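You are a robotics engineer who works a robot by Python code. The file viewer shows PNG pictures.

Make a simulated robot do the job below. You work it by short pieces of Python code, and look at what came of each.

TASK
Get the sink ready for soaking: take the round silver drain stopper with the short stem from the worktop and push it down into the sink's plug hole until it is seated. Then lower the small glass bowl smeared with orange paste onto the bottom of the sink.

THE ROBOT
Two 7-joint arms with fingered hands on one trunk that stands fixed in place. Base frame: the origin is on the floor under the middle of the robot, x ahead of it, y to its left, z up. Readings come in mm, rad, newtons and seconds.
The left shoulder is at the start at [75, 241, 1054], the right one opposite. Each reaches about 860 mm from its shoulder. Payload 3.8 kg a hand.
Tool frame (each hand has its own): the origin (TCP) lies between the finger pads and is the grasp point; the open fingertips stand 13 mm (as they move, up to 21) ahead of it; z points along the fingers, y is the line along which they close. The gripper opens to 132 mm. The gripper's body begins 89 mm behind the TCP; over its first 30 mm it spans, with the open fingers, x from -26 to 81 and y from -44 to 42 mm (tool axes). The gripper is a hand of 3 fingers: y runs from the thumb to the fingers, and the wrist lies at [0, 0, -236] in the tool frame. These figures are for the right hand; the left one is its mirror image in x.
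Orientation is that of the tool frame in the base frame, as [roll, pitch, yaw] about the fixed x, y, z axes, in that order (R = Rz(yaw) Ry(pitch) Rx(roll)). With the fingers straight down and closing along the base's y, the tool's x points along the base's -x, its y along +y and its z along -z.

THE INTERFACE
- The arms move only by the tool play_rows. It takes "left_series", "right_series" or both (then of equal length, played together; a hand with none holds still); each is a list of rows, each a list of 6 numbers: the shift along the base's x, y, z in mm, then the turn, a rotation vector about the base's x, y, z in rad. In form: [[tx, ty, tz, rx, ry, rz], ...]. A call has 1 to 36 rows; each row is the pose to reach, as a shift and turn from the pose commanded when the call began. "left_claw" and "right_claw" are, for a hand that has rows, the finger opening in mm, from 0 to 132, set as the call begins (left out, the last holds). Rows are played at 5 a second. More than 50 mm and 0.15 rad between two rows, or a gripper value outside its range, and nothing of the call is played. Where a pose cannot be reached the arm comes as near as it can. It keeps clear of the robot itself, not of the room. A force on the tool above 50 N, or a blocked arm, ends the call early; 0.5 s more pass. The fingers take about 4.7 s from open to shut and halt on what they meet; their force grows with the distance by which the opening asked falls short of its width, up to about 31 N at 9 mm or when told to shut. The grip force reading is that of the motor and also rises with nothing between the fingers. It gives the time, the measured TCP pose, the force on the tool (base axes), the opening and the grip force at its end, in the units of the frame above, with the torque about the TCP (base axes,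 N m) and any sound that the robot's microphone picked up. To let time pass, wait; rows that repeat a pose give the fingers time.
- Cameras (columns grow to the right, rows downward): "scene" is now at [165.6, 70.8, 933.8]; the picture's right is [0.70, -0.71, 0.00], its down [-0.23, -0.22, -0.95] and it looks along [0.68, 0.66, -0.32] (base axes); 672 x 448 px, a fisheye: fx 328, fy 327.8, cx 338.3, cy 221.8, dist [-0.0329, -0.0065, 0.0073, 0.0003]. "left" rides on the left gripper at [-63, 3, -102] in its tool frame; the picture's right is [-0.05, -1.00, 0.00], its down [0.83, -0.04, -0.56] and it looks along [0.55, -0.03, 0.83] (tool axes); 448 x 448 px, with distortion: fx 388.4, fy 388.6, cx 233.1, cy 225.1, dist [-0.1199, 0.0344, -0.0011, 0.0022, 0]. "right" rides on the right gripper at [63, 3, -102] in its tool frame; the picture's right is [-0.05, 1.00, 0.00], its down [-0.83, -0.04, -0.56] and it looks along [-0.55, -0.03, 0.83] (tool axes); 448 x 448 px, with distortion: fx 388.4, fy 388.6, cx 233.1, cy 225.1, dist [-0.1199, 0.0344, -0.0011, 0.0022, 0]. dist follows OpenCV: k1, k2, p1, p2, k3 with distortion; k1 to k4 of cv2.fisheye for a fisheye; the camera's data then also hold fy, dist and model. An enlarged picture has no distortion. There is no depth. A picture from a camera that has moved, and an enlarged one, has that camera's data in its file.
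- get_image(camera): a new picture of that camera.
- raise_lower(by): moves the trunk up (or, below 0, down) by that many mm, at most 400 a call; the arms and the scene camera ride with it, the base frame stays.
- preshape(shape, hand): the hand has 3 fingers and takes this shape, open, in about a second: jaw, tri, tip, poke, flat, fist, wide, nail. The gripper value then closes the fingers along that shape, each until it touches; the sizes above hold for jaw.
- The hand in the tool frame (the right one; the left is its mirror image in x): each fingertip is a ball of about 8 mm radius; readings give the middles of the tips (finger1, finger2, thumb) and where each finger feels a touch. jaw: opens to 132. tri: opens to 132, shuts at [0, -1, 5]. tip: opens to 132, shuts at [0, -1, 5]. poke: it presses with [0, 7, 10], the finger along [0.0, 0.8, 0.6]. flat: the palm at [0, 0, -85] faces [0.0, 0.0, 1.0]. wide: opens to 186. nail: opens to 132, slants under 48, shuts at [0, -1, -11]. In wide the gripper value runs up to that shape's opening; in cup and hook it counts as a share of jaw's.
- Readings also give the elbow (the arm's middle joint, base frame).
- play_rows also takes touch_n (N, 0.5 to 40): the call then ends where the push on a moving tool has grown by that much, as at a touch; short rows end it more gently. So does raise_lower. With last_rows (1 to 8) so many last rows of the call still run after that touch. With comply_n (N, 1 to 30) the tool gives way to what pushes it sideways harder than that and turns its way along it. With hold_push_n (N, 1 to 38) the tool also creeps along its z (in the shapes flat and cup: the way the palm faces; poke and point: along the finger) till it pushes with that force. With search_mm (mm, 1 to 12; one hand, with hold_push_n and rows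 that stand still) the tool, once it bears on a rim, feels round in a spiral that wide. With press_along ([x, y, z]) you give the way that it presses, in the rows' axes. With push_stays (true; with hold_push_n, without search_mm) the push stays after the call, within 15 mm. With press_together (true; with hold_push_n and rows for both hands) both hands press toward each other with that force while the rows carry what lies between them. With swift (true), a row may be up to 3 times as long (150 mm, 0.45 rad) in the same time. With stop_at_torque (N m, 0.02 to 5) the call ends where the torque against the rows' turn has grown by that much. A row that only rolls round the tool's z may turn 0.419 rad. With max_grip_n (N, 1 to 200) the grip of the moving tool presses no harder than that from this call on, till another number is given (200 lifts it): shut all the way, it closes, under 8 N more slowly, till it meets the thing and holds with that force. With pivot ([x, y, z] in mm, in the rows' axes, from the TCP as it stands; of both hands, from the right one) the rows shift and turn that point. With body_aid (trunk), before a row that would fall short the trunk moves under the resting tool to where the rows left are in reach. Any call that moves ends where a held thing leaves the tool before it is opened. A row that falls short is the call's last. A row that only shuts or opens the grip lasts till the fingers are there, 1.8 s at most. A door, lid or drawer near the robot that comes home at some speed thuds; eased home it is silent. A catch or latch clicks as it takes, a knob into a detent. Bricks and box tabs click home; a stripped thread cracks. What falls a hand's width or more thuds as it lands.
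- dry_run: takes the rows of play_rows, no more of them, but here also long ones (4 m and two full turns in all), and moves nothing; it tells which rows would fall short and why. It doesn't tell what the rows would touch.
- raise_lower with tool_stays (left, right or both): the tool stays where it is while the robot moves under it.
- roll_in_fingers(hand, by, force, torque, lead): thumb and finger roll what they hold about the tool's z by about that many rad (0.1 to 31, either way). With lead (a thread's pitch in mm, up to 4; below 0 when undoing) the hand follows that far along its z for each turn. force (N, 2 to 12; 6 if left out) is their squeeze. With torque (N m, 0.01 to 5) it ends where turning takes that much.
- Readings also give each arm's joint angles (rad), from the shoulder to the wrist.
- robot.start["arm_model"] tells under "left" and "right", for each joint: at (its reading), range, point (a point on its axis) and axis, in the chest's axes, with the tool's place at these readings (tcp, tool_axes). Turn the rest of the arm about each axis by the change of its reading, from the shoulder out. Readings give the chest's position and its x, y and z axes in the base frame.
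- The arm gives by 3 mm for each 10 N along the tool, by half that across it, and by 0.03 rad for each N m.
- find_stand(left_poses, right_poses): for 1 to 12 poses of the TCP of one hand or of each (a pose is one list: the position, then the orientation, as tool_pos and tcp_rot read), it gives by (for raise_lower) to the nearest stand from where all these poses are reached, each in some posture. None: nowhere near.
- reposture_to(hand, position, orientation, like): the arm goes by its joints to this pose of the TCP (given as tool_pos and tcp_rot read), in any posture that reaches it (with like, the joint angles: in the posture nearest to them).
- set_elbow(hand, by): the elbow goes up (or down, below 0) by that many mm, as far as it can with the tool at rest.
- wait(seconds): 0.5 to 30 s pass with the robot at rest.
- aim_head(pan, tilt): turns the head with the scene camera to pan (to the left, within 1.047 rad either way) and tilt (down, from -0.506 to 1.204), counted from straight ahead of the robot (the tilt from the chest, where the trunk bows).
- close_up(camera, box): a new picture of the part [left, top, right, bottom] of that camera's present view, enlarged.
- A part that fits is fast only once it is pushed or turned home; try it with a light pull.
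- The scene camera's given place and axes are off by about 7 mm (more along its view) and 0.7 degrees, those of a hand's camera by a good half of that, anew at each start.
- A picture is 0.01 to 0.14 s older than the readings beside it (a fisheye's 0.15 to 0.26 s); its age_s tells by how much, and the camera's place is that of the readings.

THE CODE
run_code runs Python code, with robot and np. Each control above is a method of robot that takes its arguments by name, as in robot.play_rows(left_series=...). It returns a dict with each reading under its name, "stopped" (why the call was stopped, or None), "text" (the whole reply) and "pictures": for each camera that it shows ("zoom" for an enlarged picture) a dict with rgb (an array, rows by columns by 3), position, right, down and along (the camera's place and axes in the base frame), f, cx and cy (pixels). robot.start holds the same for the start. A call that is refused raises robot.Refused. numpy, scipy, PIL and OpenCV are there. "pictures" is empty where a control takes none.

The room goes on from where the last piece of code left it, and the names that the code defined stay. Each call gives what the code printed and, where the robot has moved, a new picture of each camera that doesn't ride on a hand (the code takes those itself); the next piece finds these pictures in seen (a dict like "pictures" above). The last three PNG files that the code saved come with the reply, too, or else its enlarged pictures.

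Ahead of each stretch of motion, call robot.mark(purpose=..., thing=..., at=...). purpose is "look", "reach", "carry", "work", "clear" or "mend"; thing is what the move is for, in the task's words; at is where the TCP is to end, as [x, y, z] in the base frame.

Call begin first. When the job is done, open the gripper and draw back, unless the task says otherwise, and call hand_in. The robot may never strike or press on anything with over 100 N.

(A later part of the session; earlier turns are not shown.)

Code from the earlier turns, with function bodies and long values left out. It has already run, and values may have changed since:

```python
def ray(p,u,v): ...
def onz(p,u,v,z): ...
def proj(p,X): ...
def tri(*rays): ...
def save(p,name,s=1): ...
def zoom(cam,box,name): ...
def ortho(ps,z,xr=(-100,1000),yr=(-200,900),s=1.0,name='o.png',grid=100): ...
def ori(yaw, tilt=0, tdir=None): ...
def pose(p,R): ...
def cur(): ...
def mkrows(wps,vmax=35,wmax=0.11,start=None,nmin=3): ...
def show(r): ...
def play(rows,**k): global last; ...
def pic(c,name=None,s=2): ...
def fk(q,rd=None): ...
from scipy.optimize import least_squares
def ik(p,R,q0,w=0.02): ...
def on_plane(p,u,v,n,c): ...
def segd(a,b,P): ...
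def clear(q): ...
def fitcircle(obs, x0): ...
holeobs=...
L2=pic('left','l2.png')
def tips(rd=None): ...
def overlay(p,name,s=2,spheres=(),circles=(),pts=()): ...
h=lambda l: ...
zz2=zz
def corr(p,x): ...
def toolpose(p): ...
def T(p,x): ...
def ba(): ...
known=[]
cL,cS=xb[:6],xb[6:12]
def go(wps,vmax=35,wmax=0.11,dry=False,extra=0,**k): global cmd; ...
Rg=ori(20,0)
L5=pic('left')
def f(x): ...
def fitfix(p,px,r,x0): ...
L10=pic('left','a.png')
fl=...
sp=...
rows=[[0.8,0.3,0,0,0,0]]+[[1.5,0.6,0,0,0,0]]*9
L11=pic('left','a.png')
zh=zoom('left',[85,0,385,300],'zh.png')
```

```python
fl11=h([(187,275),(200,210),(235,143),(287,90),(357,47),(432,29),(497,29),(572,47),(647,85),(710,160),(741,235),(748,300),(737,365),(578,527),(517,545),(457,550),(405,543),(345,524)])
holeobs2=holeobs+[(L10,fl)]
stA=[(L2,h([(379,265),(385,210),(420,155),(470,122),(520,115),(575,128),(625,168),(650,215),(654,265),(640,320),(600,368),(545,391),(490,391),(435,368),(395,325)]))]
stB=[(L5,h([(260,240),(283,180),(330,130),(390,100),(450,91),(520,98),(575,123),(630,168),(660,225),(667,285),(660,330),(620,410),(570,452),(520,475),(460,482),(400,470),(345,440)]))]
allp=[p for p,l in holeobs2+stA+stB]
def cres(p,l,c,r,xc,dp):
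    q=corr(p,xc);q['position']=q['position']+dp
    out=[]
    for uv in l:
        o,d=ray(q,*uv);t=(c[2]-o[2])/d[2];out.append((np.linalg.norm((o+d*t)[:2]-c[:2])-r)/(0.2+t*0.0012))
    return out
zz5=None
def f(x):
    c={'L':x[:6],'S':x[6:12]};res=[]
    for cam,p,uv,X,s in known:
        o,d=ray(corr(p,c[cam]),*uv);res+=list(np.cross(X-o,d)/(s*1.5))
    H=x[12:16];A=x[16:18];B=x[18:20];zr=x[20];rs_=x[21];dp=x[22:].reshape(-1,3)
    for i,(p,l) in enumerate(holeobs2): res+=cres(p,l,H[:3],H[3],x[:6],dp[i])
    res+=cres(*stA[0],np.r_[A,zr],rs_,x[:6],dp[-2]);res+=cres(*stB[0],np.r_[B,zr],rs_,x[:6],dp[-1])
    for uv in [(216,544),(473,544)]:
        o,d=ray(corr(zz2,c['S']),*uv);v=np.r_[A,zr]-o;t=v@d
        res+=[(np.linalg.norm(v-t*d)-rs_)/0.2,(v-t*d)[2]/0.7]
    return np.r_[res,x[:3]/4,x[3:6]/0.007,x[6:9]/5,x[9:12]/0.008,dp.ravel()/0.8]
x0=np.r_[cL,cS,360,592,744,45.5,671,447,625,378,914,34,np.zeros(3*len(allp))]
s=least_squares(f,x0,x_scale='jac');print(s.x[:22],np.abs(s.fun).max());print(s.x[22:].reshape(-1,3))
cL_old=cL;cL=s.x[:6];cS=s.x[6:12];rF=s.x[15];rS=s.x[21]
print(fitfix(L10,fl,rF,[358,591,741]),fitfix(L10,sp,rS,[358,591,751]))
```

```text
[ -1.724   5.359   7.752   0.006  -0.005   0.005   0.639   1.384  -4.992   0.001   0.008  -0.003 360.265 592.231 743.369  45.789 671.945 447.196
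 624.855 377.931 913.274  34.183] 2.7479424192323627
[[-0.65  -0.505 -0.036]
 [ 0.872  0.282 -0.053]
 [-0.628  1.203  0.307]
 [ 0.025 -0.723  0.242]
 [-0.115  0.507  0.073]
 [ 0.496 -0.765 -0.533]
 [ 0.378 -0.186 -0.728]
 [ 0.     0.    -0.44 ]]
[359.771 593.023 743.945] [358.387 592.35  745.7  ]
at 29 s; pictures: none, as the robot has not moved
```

```python
play([[0,0,0,0,0,0]]*6,hold_push_n=3)
L12=pic('left','a.png');print(toolpose(L12)[0])
zh=zoom('left',[85,0,385,300],'zh.png');save(zh,'zh.png',2)
```

```text
clock: 30.0
left_tool_pos: [360.2, 589.4, 760.6]
left_tcp_rot: [3.14, 0.002, -2.795]
left_contact_force: [-1.0, -2.0, 3.1]
left_mean force: [-2.31, -1.95, 5.49]
left_ft_torque: [-0.03, 0.02, -0.01]
left_gripper_width: 12.5
left_grip_force: 22.3
left_shape: jaw
left_fingertips: [[-12.0, 13.3, 5.7], [11.8, 12.1, 4.3], [0.8, -13.2, 2.9]]
left_touch: [[-8.2, 8.8, 2.9], [8.2, 9.7, 2.8], [0.4, -6.3, 3.0]]
left_joint angles: [1.761, 2.035, -1.861, 1.71, -1.292, 1.0, -1.278]
left_elbow: [109.4, 547.3, 1150.9]
left joints allow a turn about the tool's z of: [1.745, -4.189]
trunk travel left (down, up): [-366.0, 116.0]
chest position: [43.3, 1.0, 1064.2]
[360.322 589.561 761.529]
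at 30 s; pictures: scene, a.png, zh.png
```

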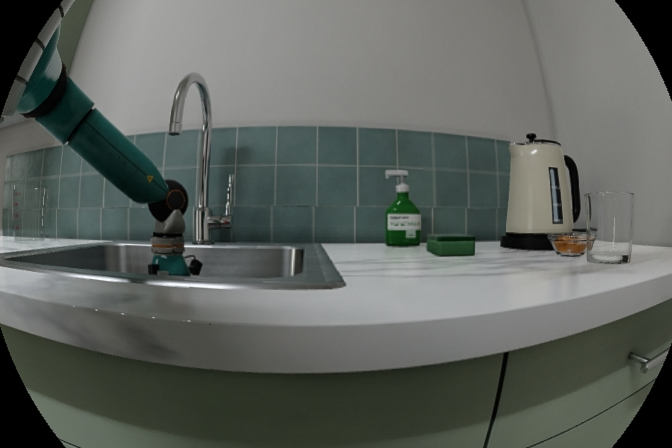

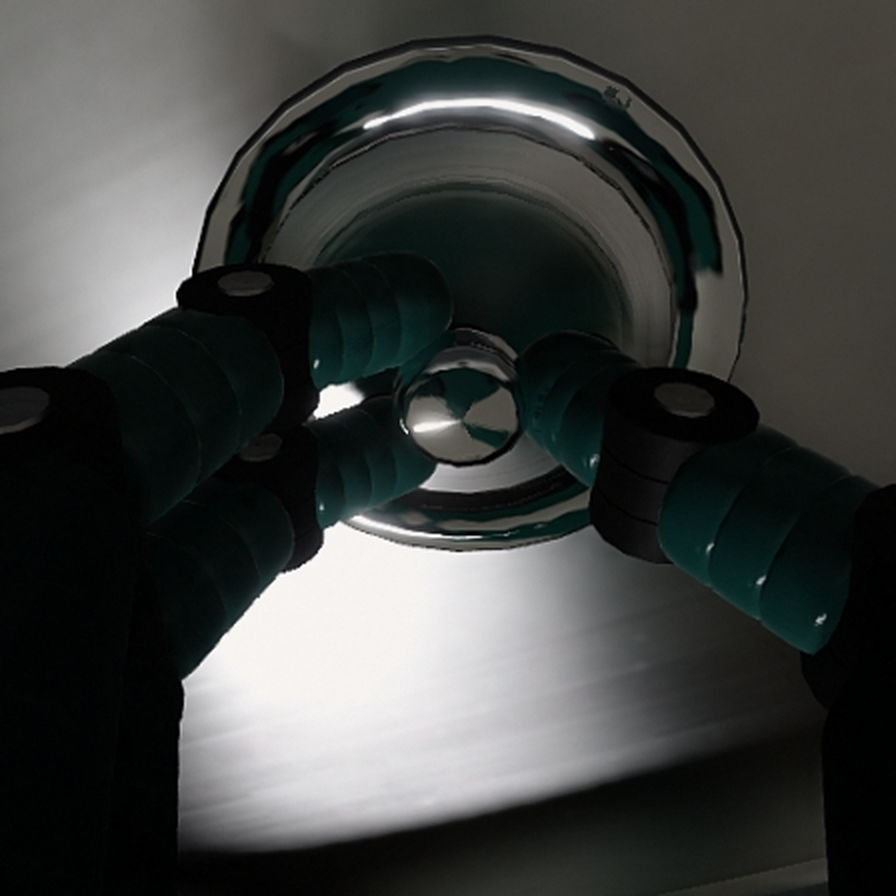

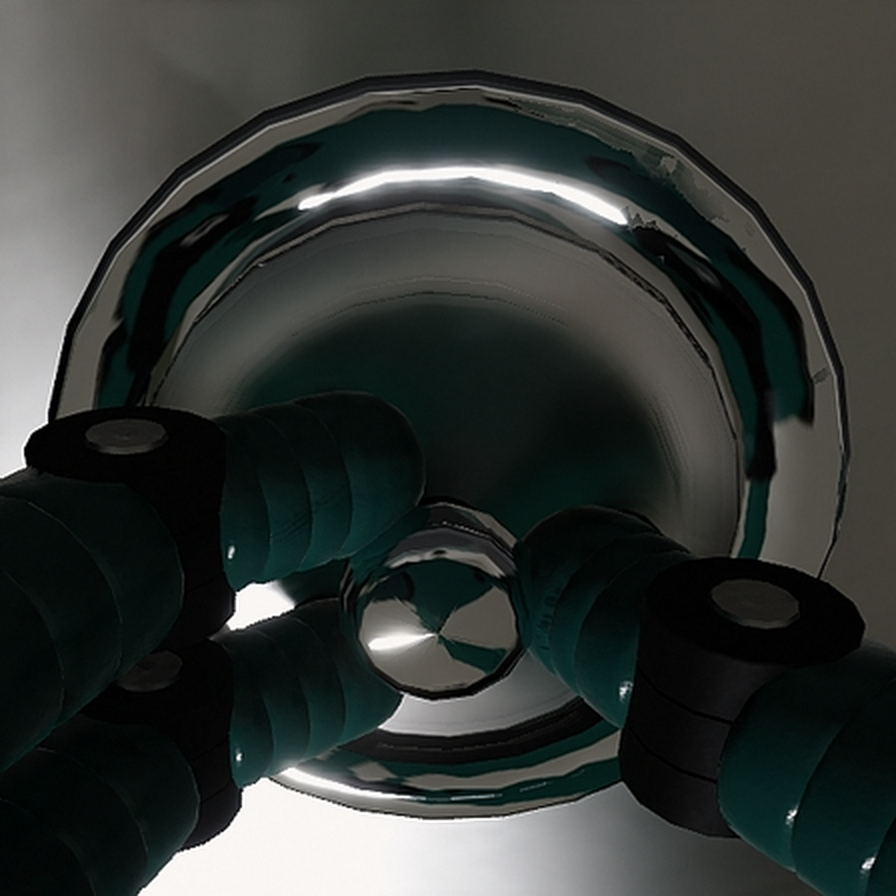

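```python
play([[0,0,0,0,0,0]]*10,hold_push_n=28)
L13=pic('left','a.png');print(toolpose(L13)[0])
zh=zoom('left',[85,0,385,300],'zh.png');save(zh,'zh.png',2)
```

```text
clock: 32.1
left_tool_pos: [361.6, 591.0, 760.5]
left_tcp_rot: [3.136, 0.008, -2.794]
left_contact_force: [-4.7, 0.1, 27.8]
left_mean force: [-3.62, -0.67, 24.15]
left_ft_torque: [0.0, 0.16, -0.07]
left_gripper_width: 13.5
left_grip_force: 22.2
left_shape: jaw
left_fingertips: [[-11.7, 12.8, 4.2], [12.6, 14.2, 4.2], [0.8, -13.2, 2.9]]
left_touch: [[-9.1, 10.5, 5.9], [11.9, 11.2, 7.0], [0.1, -8.5, 4.9]]
left_joint angles: [1.752, 2.03, -1.859, 1.707, -1.293, 0.99, -1.276]
left_elbow: [108.4, 548.5, 1149.9]
left joints allow a turn about the tool's z of: [1.571, -4.189]
trunk travel left (down, up): [-366.0, 116.0]
chest position: [40.9, -1.8, 1064.8]
[361.409 589.106 760.42 ]
at 32 s; pictures: scene, a.png, zh.png
```

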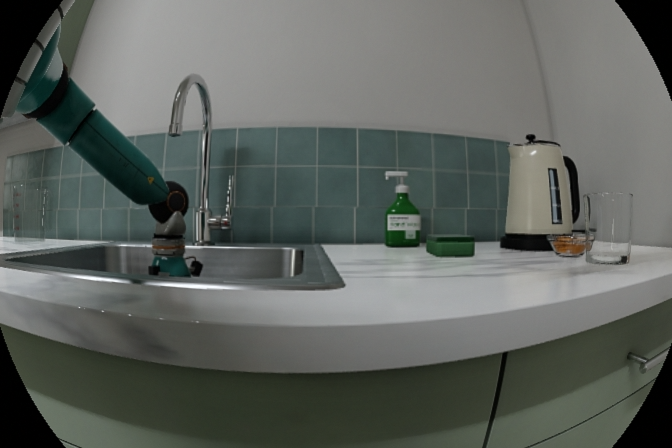

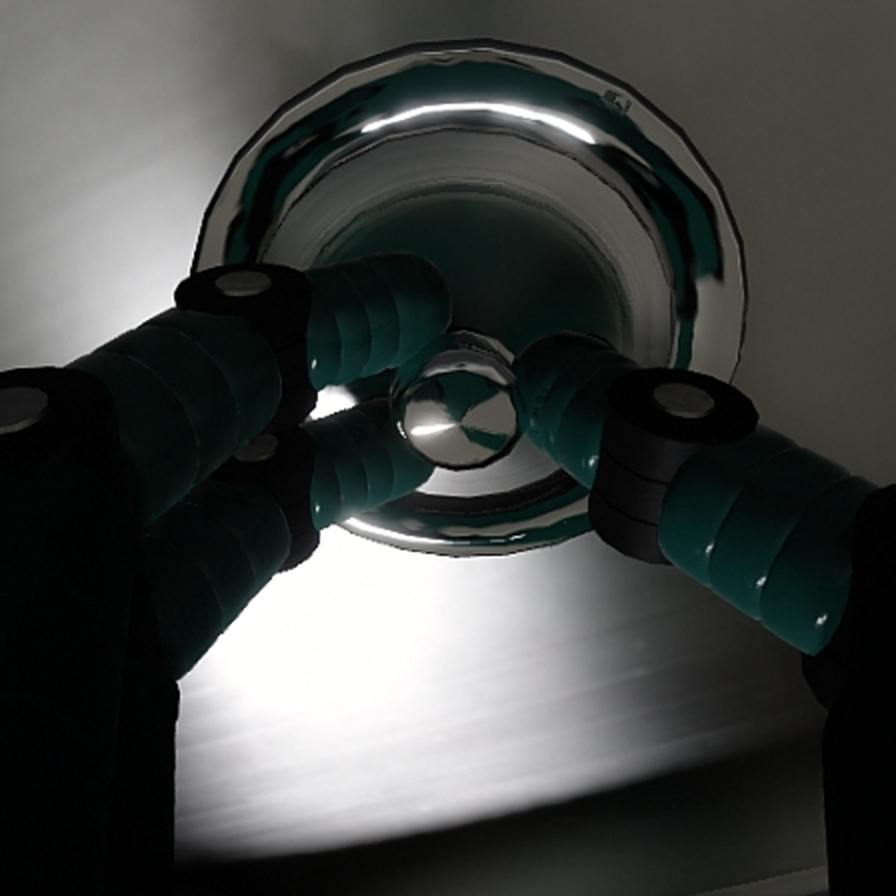

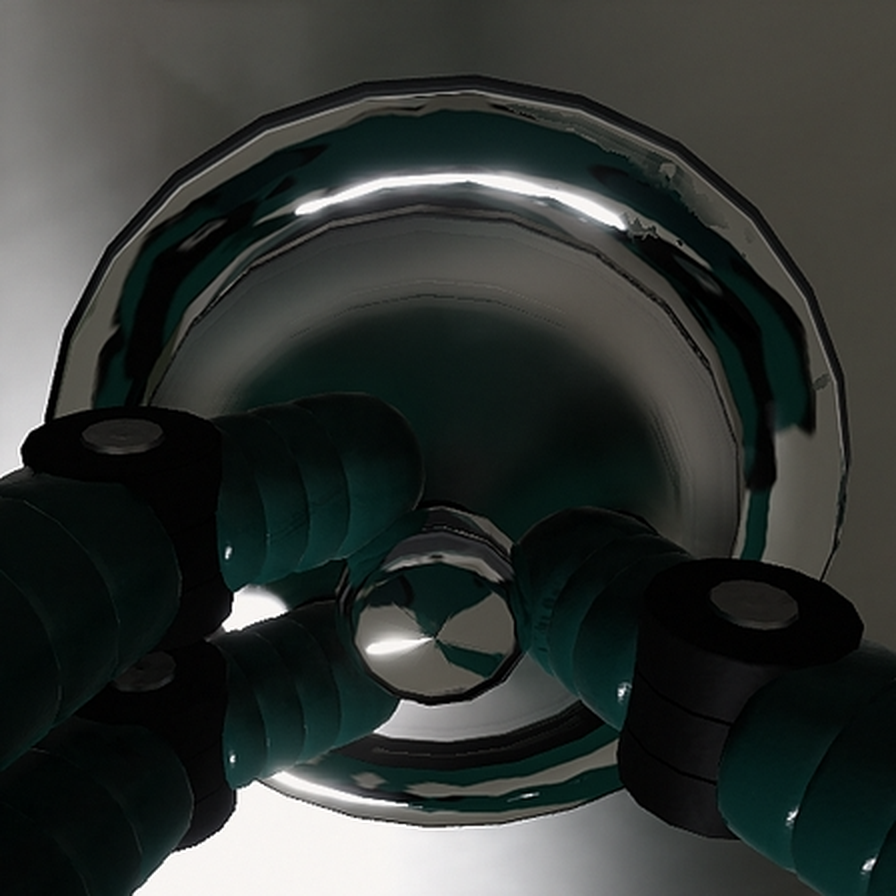

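```python
play([[0,0,0,0,0,0]]*5,hold_push_n=1)
play([[0,0,z,0,0,0] for z in (0.8,1.6,2.4,2.4,2.4,2.4)],touch_n=5)
L14=pic('left','a.png');print(toolpose(L14)[0])
```

```text
clock: 33.3
left_tool_pos: [361.9, 590.3, 760.5]
left_tcp_rot: [3.139, 0.004, -2.794]
left_contact_force: [-0.2, -0.1, 0.5]
left_mean force: [-0.57, -1.23, 6.52]
left_ft_torque: [0.0, -0.02, -0.03]
left_gripper_width: 13.1
left_grip_force: 22.3
left_shape: jaw
left_fingertips: [[-12.5, 13.3, 5.1], [12.4, 14.4, 5.2], [0.8, -13.2, 2.9]]
left_touch: [[-7.6, 8.3, 3.2], [8.1, 9.8, 3.0], [-0.4, -7.4, 2.4]]
left_joint angles: [1.751, 2.037, -1.848, 1.712, -1.292, 1.0, -1.276]
left_elbow: [108.0, 547.2, 1150.7]
left joints allow a turn about the tool's z of: [1.745, -4.189]
trunk travel left (down, up): [-366.0, 116.0]
chest position: [44.8, 0.3, 1065.0]
clock: 34.7
left_tool_pos: [360.5, 591.3, 763.8]
left_tcp_rot: [3.139, 0.004, -2.794]
left_contact_force: [0.6, 0.5, -0.5]
left_mean force: [0.1, -0.42, -0.29]
left_ft_torque: [0.0, -0.01, 0.03]
left_gripper_width: 13.0
left_grip_force: 21.9
left_shape: jaw
left_fingertips: [[-12.5, 13.3, 5.1], [12.4, 14.4, 5.2], [0.8, -13.2, 2.9]]
left_touch: [[-7.6, 8.3, 2.7], [7.5, 10.1, 2.4], [-0.2, -7.3, 3.2]]
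left_joint angles: [1.751, 2.042, -1.845, 1.714, -1.292, 1.005, -1.278]
left_elbow: [105.5, 548.5, 1153.6]
left joints allow a turn about the tool's z of: [1.745, -4.189]
trunk travel left (down, up): [-366.0, 116.0]
chest position: [44.9, 0.3, 1065.1]
[360.22  590.609 764.295]
at 35 s; pictures: scene, a.png
```

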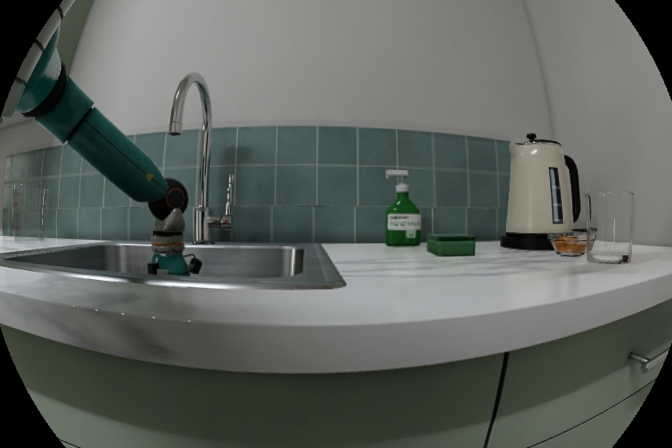

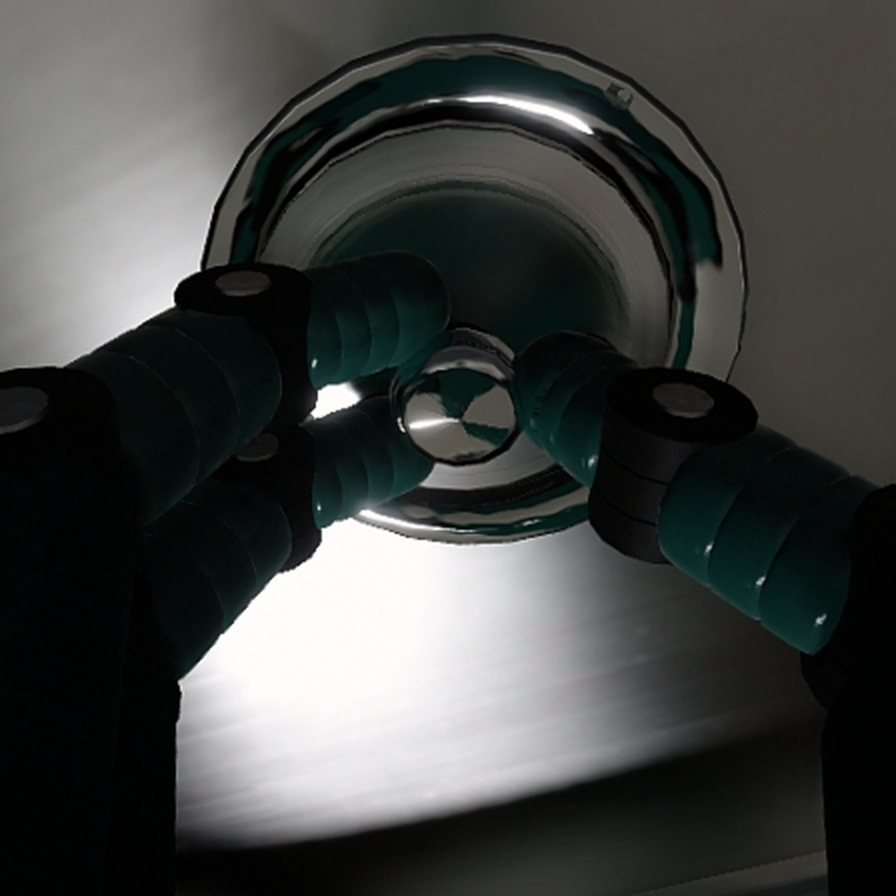

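```python
robot.mark(purpose='work',thing='round silver drain stopper',at=[360.5,590,761])
play([[0.2,-0.4,-1.2,0,0,0],[0.3,-0.8,-2.4,0,0,0]])
play([[0,0,0,0,0,0]]*5,hold_push_n=25,search_mm=3)
L15=pic('left','a.png');print(toolpose(L15)[0])
zh=zoom('left',[85,0,385,300],'zh.png');save(zh,'zh.png',2)
```

```text
clock: 35.3
left_tool_pos: [361.1, 591.1, 760.8]
left_tcp_rot: [3.139, 0.004, -2.794]
left_contact_force: [0.3, 0.1, 1.4]
left_ft_torque: [-0.02, 0.01, 0.01]
left_gripper_width: 13.0
left_grip_force: 22.0
left_shape: jaw
left_fingertips: [[-12.5, 13.3, 5.1], [12.4, 14.4, 5.2], [0.8, -13.2, 2.9]]
left_touch: [[-7.9, 8.9, 3.5], [7.8, 10.1, 3.0], [0.7, -6.5, 3.3]]
left_joint angles: [1.747, 2.033, -1.847, 1.709, -1.29, 1.0, -1.278]
left_elbow: [108.5, 548.0, 1149.5]
left joints allow a turn about the tool's z of: [1.745, -4.189]
trunk travel left (down, up): [-366.0, 116.0]
chest position: [44.8, 0.3, 1065.1]
clock: 52.2
left_tool_pos: [365.9, 589.7, 760.4]
left_tcp_rot: [3.139, 0.006, -2.794]
left_contact_force: [0.6, 1.6, 4.7]
left_mean force: [-0.18, 0.12, 3.84]
left_ft_torque: [-0.03, 0.03, -0.02]
left_gripper_width: 13.0
left_grip_force: 21.8
left_shape: jaw
left_fingertips: [[-11.6, 13.4, 4.7], [12.4, 12.4, 4.6], [0.8, -13.2, 2.9]]
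left_touch: [[-7.8, 8.9, 3.2], [9.0, 9.5, 3.8], [0.6, -6.6, 2.2]]
left_joint angles: [1.684, 2.023, -1.787, 1.707, -1.281, 0.99, -1.272]
left_elbow: [114.8, 544.8, 1152.9]
left joints allow a turn about the tool's z of: [1.745, -4.189]
the left tool went since the first touch: [3.3, -1.6, -0.3]
trunk travel left (down, up): [-366.0, 116.0]
chest position: [44.7, 0.1, 1065.1]
[365.62  588.182 760.997]
at 52 s; pictures: scene, a.png, zh.png
```

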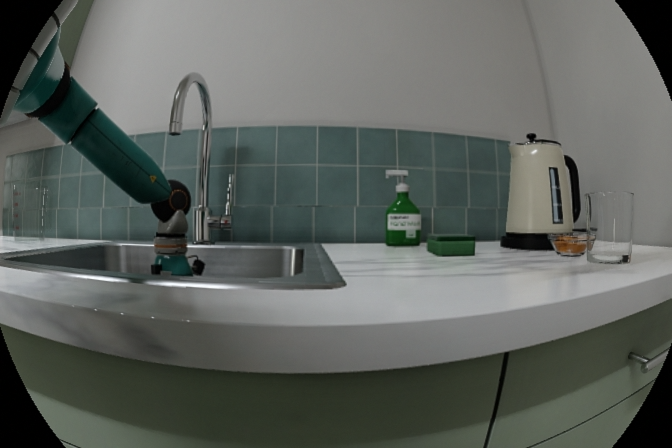

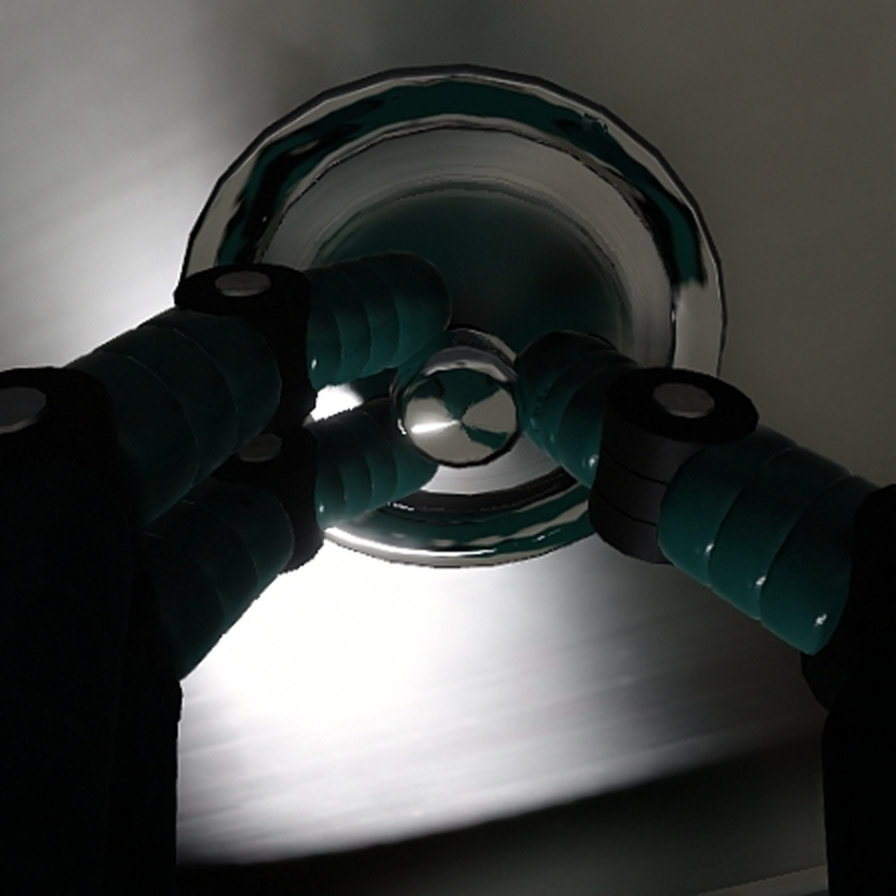

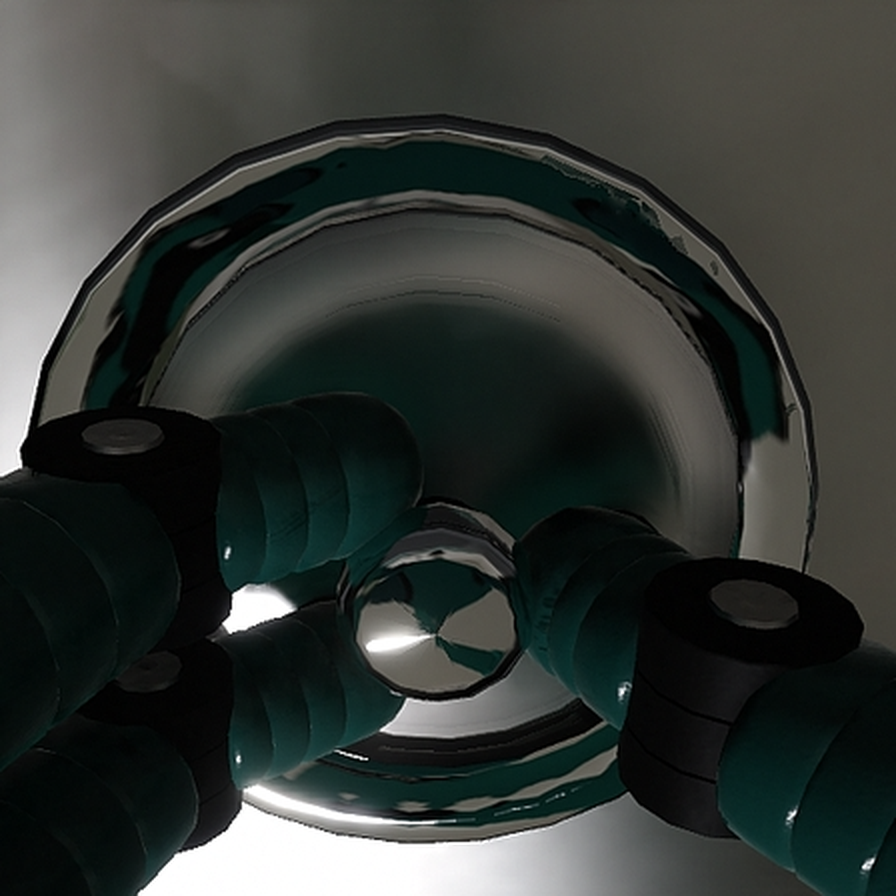

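```python
fl15=h([(180,280),(190,238),(222,178),(275,122),(345,83),(415,66),(475,64),(545,78),(615,110),(680,175),(713,245),(726,310),(722,375),(585,538),(515,562),(450,568),(385,561),(330,541)])
sp15=h([(266,260),(295,207),(338,164),(393,137),(457,126),(522,132),(580,156),(630,195),(663,247),(674,300),(670,358),(568,488),(508,508),(453,511),(408,502)])
a=fitfix(L15,fl15,rF,[358,591,741]);b=fitfix(L15,sp15,rS,[358,591,751]);print(a,b,a-b)
```

```text
[360.403 591.154 742.669] [364.602 590.269 743.732] [-4.199  0.885 -1.064]
at 52 s; pictures: none, as the robot has not moved
```

```python
robot.mark(purpose='work',thing='round silver drain stopper',at=[361,590,761])
play([[-1.5,0.3,1.8,0,0,0],[-4.5,1.0,1.8,0,0,0],[-4.5,1.0,0.8,0,0,0]])
play([[0,0,0,0,0,0]]*7,hold_push_n=18)
L16=pic('left','a.png');print(toolpose(L16)[0])
```

```text
clock: 52.9
left_tool_pos: [360.3, 589.1, 760.7]
left_tcp_rot: [3.141, 0.006, -2.794]
left_contact_force: [1.0, 0.2, 2.7]
left_ft_torque: [-0.03, -0.02, 0.06]
left_gripper_width: 13.0
left_grip_force: 22.1
left_shape: jaw
left_fingertips: [[-11.6, 13.4, 4.7], [12.4, 12.4, 4.6], [0.8, -13.2, 2.9]]
left_touch: [[-8.9, 9.7, 2.7], [8.8, 10.1, 2.8], [-0.1, -7.2, 3.0]]
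left_joint angles: [1.679, 2.035, -1.789, 1.717, -1.279, 0.986, -1.278]
left_elbow: [108.5, 547.8, 1151.5]
left joints allow a turn about the tool's z of: [1.745, -4.189]
trunk travel left (down, up): [-366.0, 116.0]
chest position: [44.7, 0.1, 1065.1]
clock: 54.5
left_tool_pos: [360.5, 589.2, 760.4]
left_tcp_rot: [-3.141, 0.005, -2.794]
left_contact_force: [-0.5, 0.0, 18.0]
left_mean force: [-0.36, -0.84, 15.55]
left_ft_torque: [-0.09, 0.03, 0.04]
left_gripper_width: 13.4
left_grip_force: 21.9
left_shape: jaw
left_fingertips: [[-11.6, 13.4, 4.7], [12.4, 12.4, 4.6], [0.8, -13.2, 2.9]]
left_touch: [[-9.0, 9.2, 5.4], [9.9, 9.7, 5.6], [0.0, -9.4, 5.7]]
left_joint angles: [1.674, 2.032, -1.787, 1.712, -1.276, 0.979, -1.281]
left_elbow: [108.5, 547.8, 1151.5]
left joints allow a turn about the tool's z of: [1.571, -4.189]
trunk travel left (down, up): [-366.0, 116.0]
chest position: [42.7, -1.1, 1064.8]
[360.92  589.941 760.016]
at 55 s; pictures: scene, a.png
```

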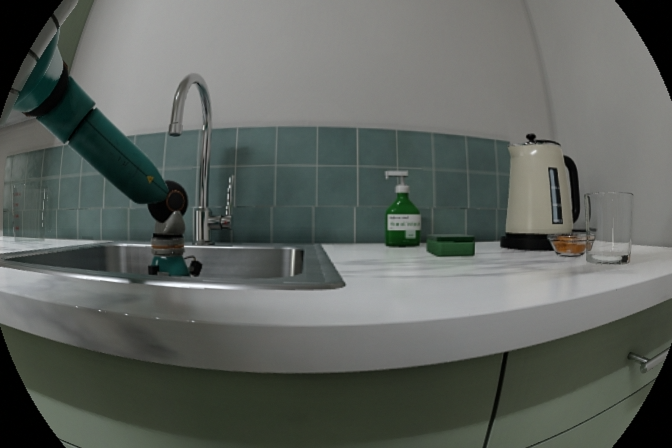

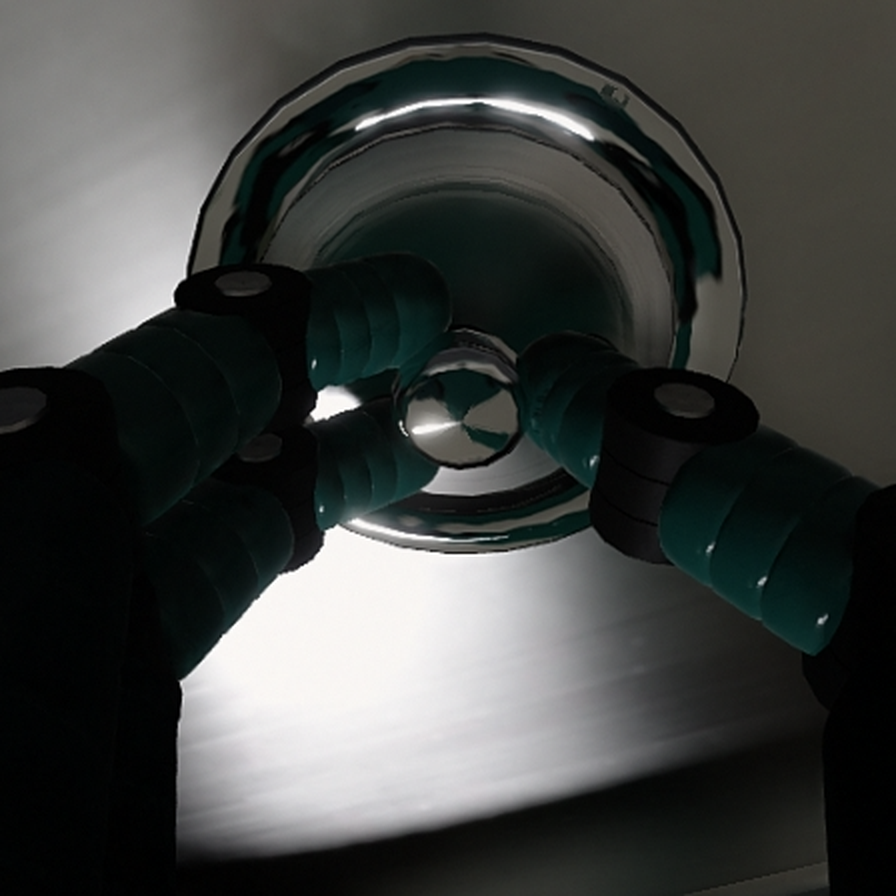

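```python
robot.mark(purpose='clear',thing='round silver drain stopper',at=[355,545,800])
play([[0,0,2.5,0,0,0],[0,0,5,0,0,0]])
play([[0,0,0,0,0,0],[0,0,0.5,0,0,0],[0,0,1,0,0,0],[0,0,2,0,0,0],[0,0,8,0,0,0],[0,-2,18,0,0,0],[-1,-10,28,0,0,0],[-3,-24,35,0,0,0],[-5,-38,39,0,0,0],[-5,-45,40,0,0,0]],left_claw=36)
L17=pic('left','a.png');print(toolpose(L17)[0])
```

```text
clock: 55.1
left_tool_pos: [360.4, 589.2, 760.5]
left_tcp_rot: [-3.141, 0.004, -2.794]
left_contact_force: [1.3, -0.9, 7.0]
left_ft_torque: [-0.05, 0.0, 0.03]
left_gripper_width: 13.5
left_grip_force: 22.1
left_shape: jaw
left_fingertips: [[-11.6, 13.4, 4.7], [12.4, 12.4, 4.6], [0.8, -13.2, 2.9]]
left_touch: [[-9.6, 9.2, 3.7], [8.7, 10.3, 3.8], [-0.3, -7.6, 3.0]]
left_joint angles: [1.674, 2.035, -1.784, 1.714, -1.278, 0.984, -1.279]
left_elbow: [108.5, 547.8, 1151.5]
left joints allow a turn about the tool's z of: [1.745, -4.189]
trunk travel left (down, up): [-366.0, 116.0]
chest position: [44.2, -1.1, 1065.6]
clock: 59.1
left_tool_pos: [356.0, 546.1, 799.0]
left_tcp_rot: [3.138, 0.004, -2.796]
left_contact_force: [0.7, -0.3, -0.3]
left_ft_torque: [0.03, 0.01, 0.02]
left_gripper_width: 35.9
left_grip_force: 0.1
left_shape: jaw
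left_fingertips: [[-11.9, 26.6, 6.5], [11.3, 25.3, 4.9], [0.6, -26.8, 3.8]]
left_joint angles: [1.688, 2.115, -1.658, 1.904, -1.346, 1.094, -1.115]
left_elbow: [85.8, 545.4, 1164.6]
left joints allow a turn about the tool's z of: [1.745, -4.014]
trunk travel left (down, up): [-365.0, 116.0]
chest position: [44.4, -0.6, 1065.7]
[355.809 544.297 798.691]
at 59 s; pictures: scene, a.png
```

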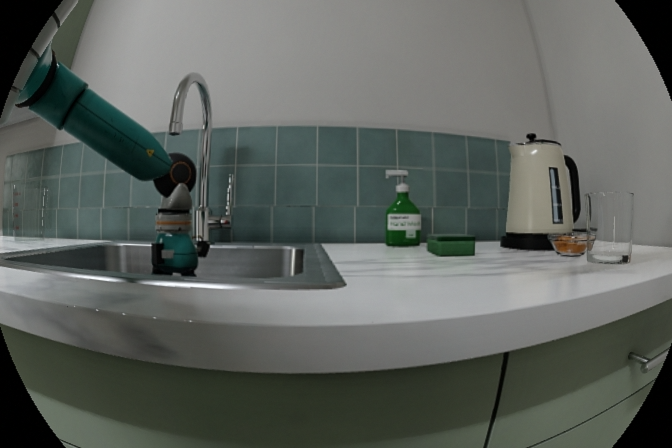

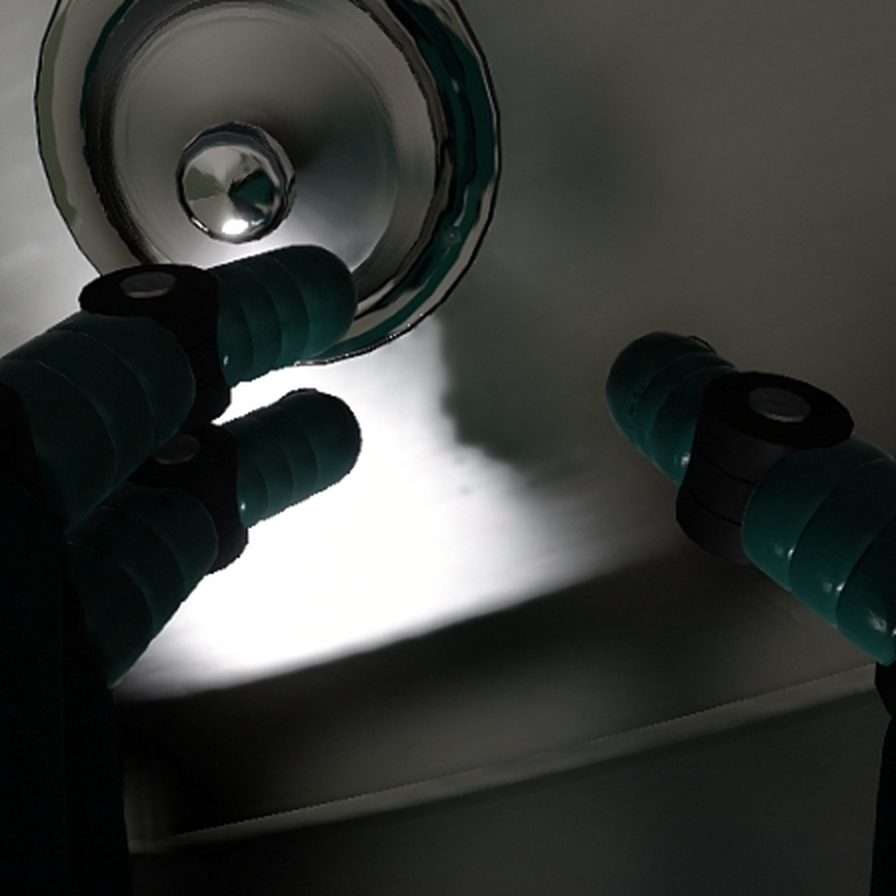

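```python
a=fitfix(L17,h([(47,3),(36,60),(35,120),(50,185),(75,240),(100,272),(330,364),(385,343),(440,303),(480,240),(501,170),(499,100),(480,45),(459,3)]),rF,[358,591,741])
print(a,onz(corr(L17,cL),*h([(236,182)])[0],a[2]+19))
R1=pic('right')
zb=zoom('right',[170,300,320,448],'zb.png');save(zb,'zb.png',2)
zs=zoom('scene',[545,215,600,270],'zs.png')
zc=zoom('scene',[540,185,640,275],'zc.png')
```

```text
[360.77  591.237 743.121] [359.737 591.563 762.121]
at 59 s; pictures: zb.png, zs.png, zc.png
```

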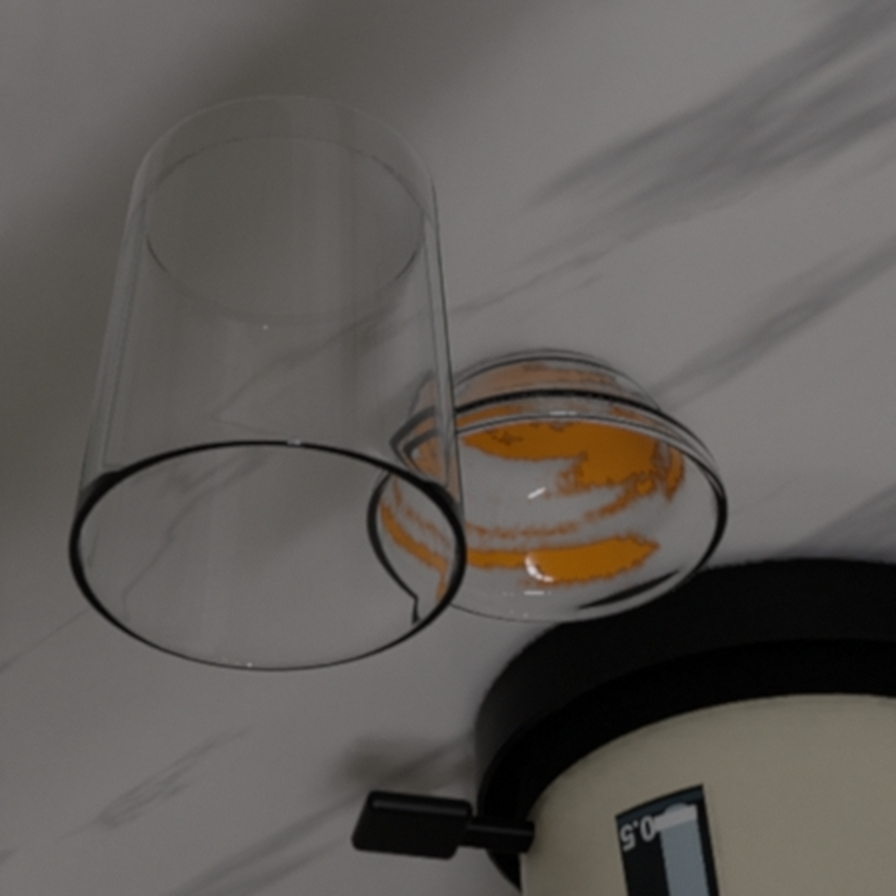

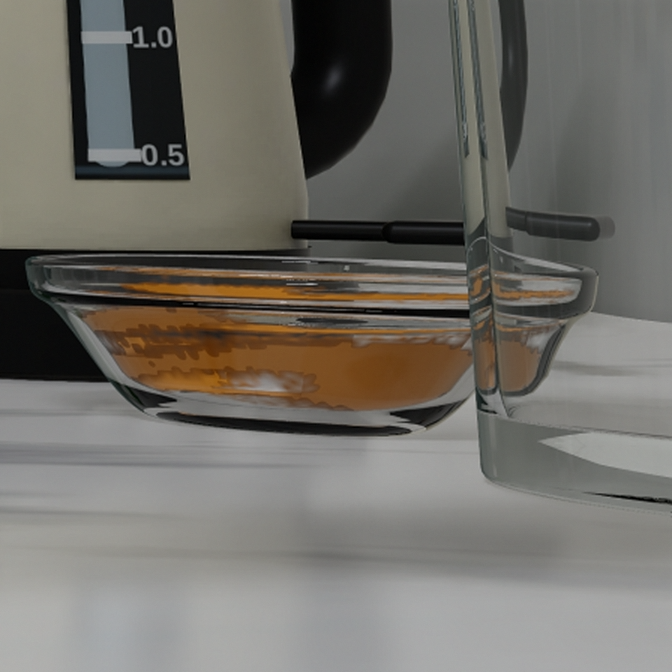

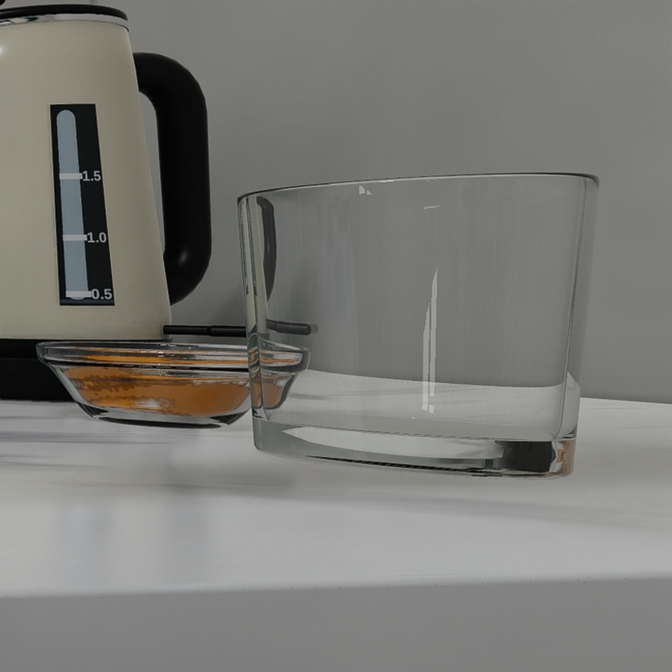

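```python
def fitrim(top,side,x0):
    def f(x):
        res=[np.linalg.norm((o+d*(x[2]-o[2])/d[2])[:2]-x[:2])-x[3] for o,d in top]
        for o,d in side:
            v=x[:3]-o;w=v-(v@d)*d;res+=[np.linalg.norm(w[:2])-x[3],w[2]*3]
        return res
    s=least_squares(f,x0);return s.x,np.abs(s.fun).max()
zsC=corr(zs,cS);zcC=corr(zc,cS)
bowl,e=fitrim([ray(zb,*uv) for uv in h([(366,520),(385,475),(480,424),(560,413),(640,427),(705,466),(728,512),(705,565),(640,604),(540,621),(460,608)])],[ray(zsC,27,262),ray(zsC,598,272)],[725,52,946,42]);print('bowl',bowl,e)
tum,e=fitrim([ray(zb,*uv) for uv in h([(69,548),(100,490),(180,452),(270,440),(370,455),(445,497),(467,552),(435,615),(360,657),(270,670),(170,652),(95,605)])],[ray(zcC,237,199),ray(zcC,599,178)],[655,-8,1010,37]);print('tumbler',tum,e)
for uv in [(27,262),(30,292),(50,305),(75,338),(105,378),(140,410),(165,422),(290,428)]:
    o,d=ray(zsC,*uv);v=bowl[:3]-o;t=v[:2]@d[:2]/(d[:2]@d[:2]);X=o+t*d;print(uv,np.linalg.norm(X[:2]-bowl[:2]).round(1),X[2].round(1))
cmd=(np.array([355.8,545,799.]),Rg)
def rimpose(az,tilt,b=None,dz=-8,dr=-1):
    b=bowl if b is None else b
    a=np.radians(az);R=ori(az-90,tilt,az+180)
    return b[:3]+np.array([np.cos(a),np.sin(a),0])*(b[3]+dr)+[0,0,dz],R
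for az in (150,160):
  for tilt in (10,15,20,25):
    gp,Rb=rimpose(az,tilt)
    rows=mkrows([([375,465,820],Rg),([390,425,960],Rg),([520,260,1030],ori((20+az-90)/2,tilt/2,az+180)),(gp-Rb[:,2]*80,Rb),(gp,Rb)],start=cmd)
    print(az,tilt,gp,len(rows),robot.dry_run(left_series=rows)['text'].split('\n')[0][:200])
```

```text
bowl [733.806  49.252 943.689  43.831] 9.374321004266442
tumbler [ 653.716   -9.195 1001.668   40.197] 7.672706584972929
(27, 262) 36.1 943.0
(30, 292) 35.5 936.2
(50, 305) 31.9 933.5
(75, 338) 27.5 926.3
(105, 378) 22.3 917.8
(140, 410) 16.3 911.2
(165, 422) 12.0 908.9
(290, 428) 8.3 909.4
150 10 [696.713  70.668 935.689] 25 every row is in reach
150 15 [696.713  70.668 935.689] 25 every row is in reach
150 20 [696.713  70.668 935.689] 25 every row is in reach
150 25 [696.713  70.668 935.689] 25 every row is in reach
160 10 [693.558  63.901 935.689] 25 every row is in reach
160 15 [693.558  63.901 935.689] 25 every row is in reach
160 20 [693.558  63.901 935.689] 25 every row is in reach
160 25 [693.558  63.901 935.689] 25 every row is in reach
at 59 s; pictures: scene
```

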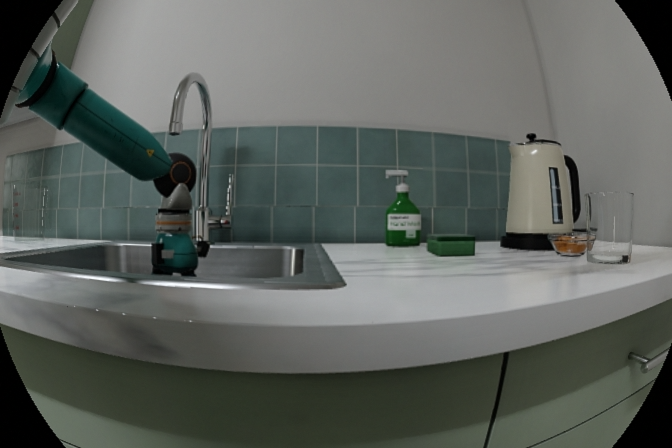

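```python
bowl[1]=53
gp,Rb=rimpose(152,28,dz=-9.5,dr=-7)
hv=gp-Rb[:,2]*75
robot.mark(purpose='reach',thing='small glass bowl smeared with orange paste',at=[float(x) for x in gp])
go([([375,465,822],Rg),([392,422,960],Rg),([520,260,1020],ori(41,14,332)),(hv,Rb)],vmax=34)
L18=pic('left','a.png');print(toolpose(L18)[0])
```

```text
clock: 64.1
left_tool_pos: [671.9, 86.2, 998.5]
left_tcp_rot: [-2.654, 0.006, -2.061]
left_contact_force: [-0.3, -0.2, 0.0]
left_ft_torque: [-0.01, 0.0, 0.01]
left_gripper_width: 35.8
left_grip_force: 0.0
left_shape: jaw
left_fingertips: [[-11.9, 26.6, 6.5], [11.3, 25.3, 4.9], [0.6, -26.8, 3.8]]
left_joint angles: [2.15, 0.972, -1.26, 1.414, -1.59, 1.314, 0.464]
left_elbow: [379.6, 358.6, 1149.4]
left joints allow a turn about the tool's z of: [3.316, -2.443]
trunk travel left (down, up): [-365.0, 116.0]
chest position: [44.4, -0.6, 1065.3]
[670.589  86.195 999.499]
at 64 s; pictures: scene, a.png
```

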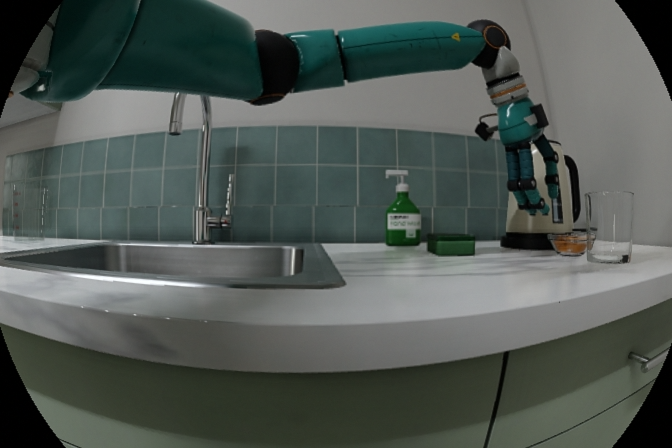

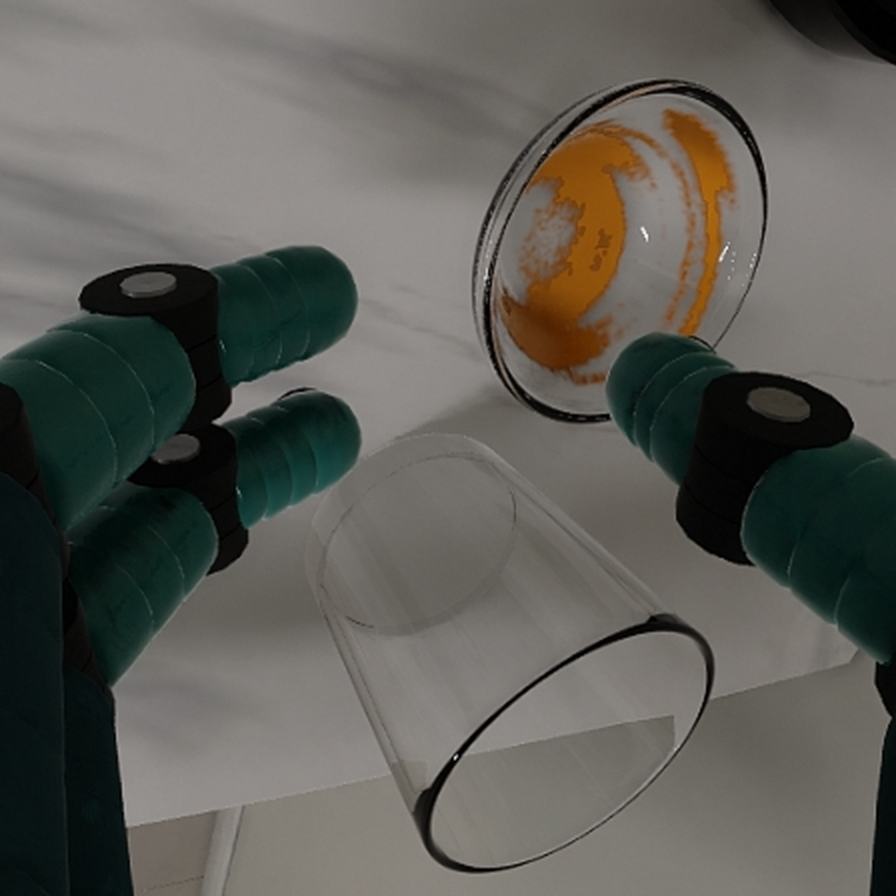

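```python
Lc=corr(L18,cL)
rimpx=h([(483,300),(490,245),(520,180),(570,118),(620,88),(665,79),(715,93),(752,135),(769,200),(760,265),(735,325),(600,422),(560,420),(520,400),(493,355)])
tumpx=h([(421,830),(440,775),(490,712),(560,662),(620,634),(670,627),(705,640),(716,680),(695,738),(640,798),(570,846),(490,873),(440,863)])
def fit2(top,sideL,sideR,x0):
    # scene camera gives the width and the height only
    def f(x):
        res=[np.linalg.norm((o+d*(x[2]-o[2])/d[2])[:2]-x[:2])-x[3] for o,d in top]
        W=[]
        for o,d in (sideL,sideR):
            v=x[:3]-o;W.append(v-(v@d)*d)
        return res+[(np.linalg.norm(W[0]-W[1])/2-x[3])*2,(W[0][2]+W[1][2])/2*0.7]
    s=least_squares(f,x0);return s.x,s.fun[-2:],np.abs(s.fun[:-2]).max()
r_=fit2([ray(Lc,*uv) for uv in rimpx],ray(zsC,27,262),ray(zsC,598,272),bowl);print(r_);bowl=r_[0]
r_=fit2([ray(Lc,*uv) for uv in tumpx],ray(zcC,237,199),ray(zcC,599,178),tum);print(r_);tum=r_[0]
overlay(Lc,'a.png',2,spheres=[(t,8) for t in tips()],circles=[(bowl[:3],[0,0,1],bowl[3]),(tum[:3],[0,0,1],tum[3]),(np.r_[tum[:2],910],[0,0,1],tum[3]-4)])
zz=zoom('scene',[510,180,600,270],'zz.png')
overlay(corr(zz,cS),'b.png',1.3,spheres=[(t,8) for t in tips()],circles=[(bowl[:3],[0,0,1],bowl[3]),(tum[:3],[0,0,1],tum[3])])
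```

```text
(array([733.056,  41.635, 942.609,  43.983]), array([ 0.954, -0.698]), np.float64(0.9439929700193659))
(array([ 649.888,  -15.896, 1004.162,   40.29 ]), array([-1.304,  1.921]), np.float64(1.71988344214369))
at 64 s; pictures: a.png, zz.png, b.png
```

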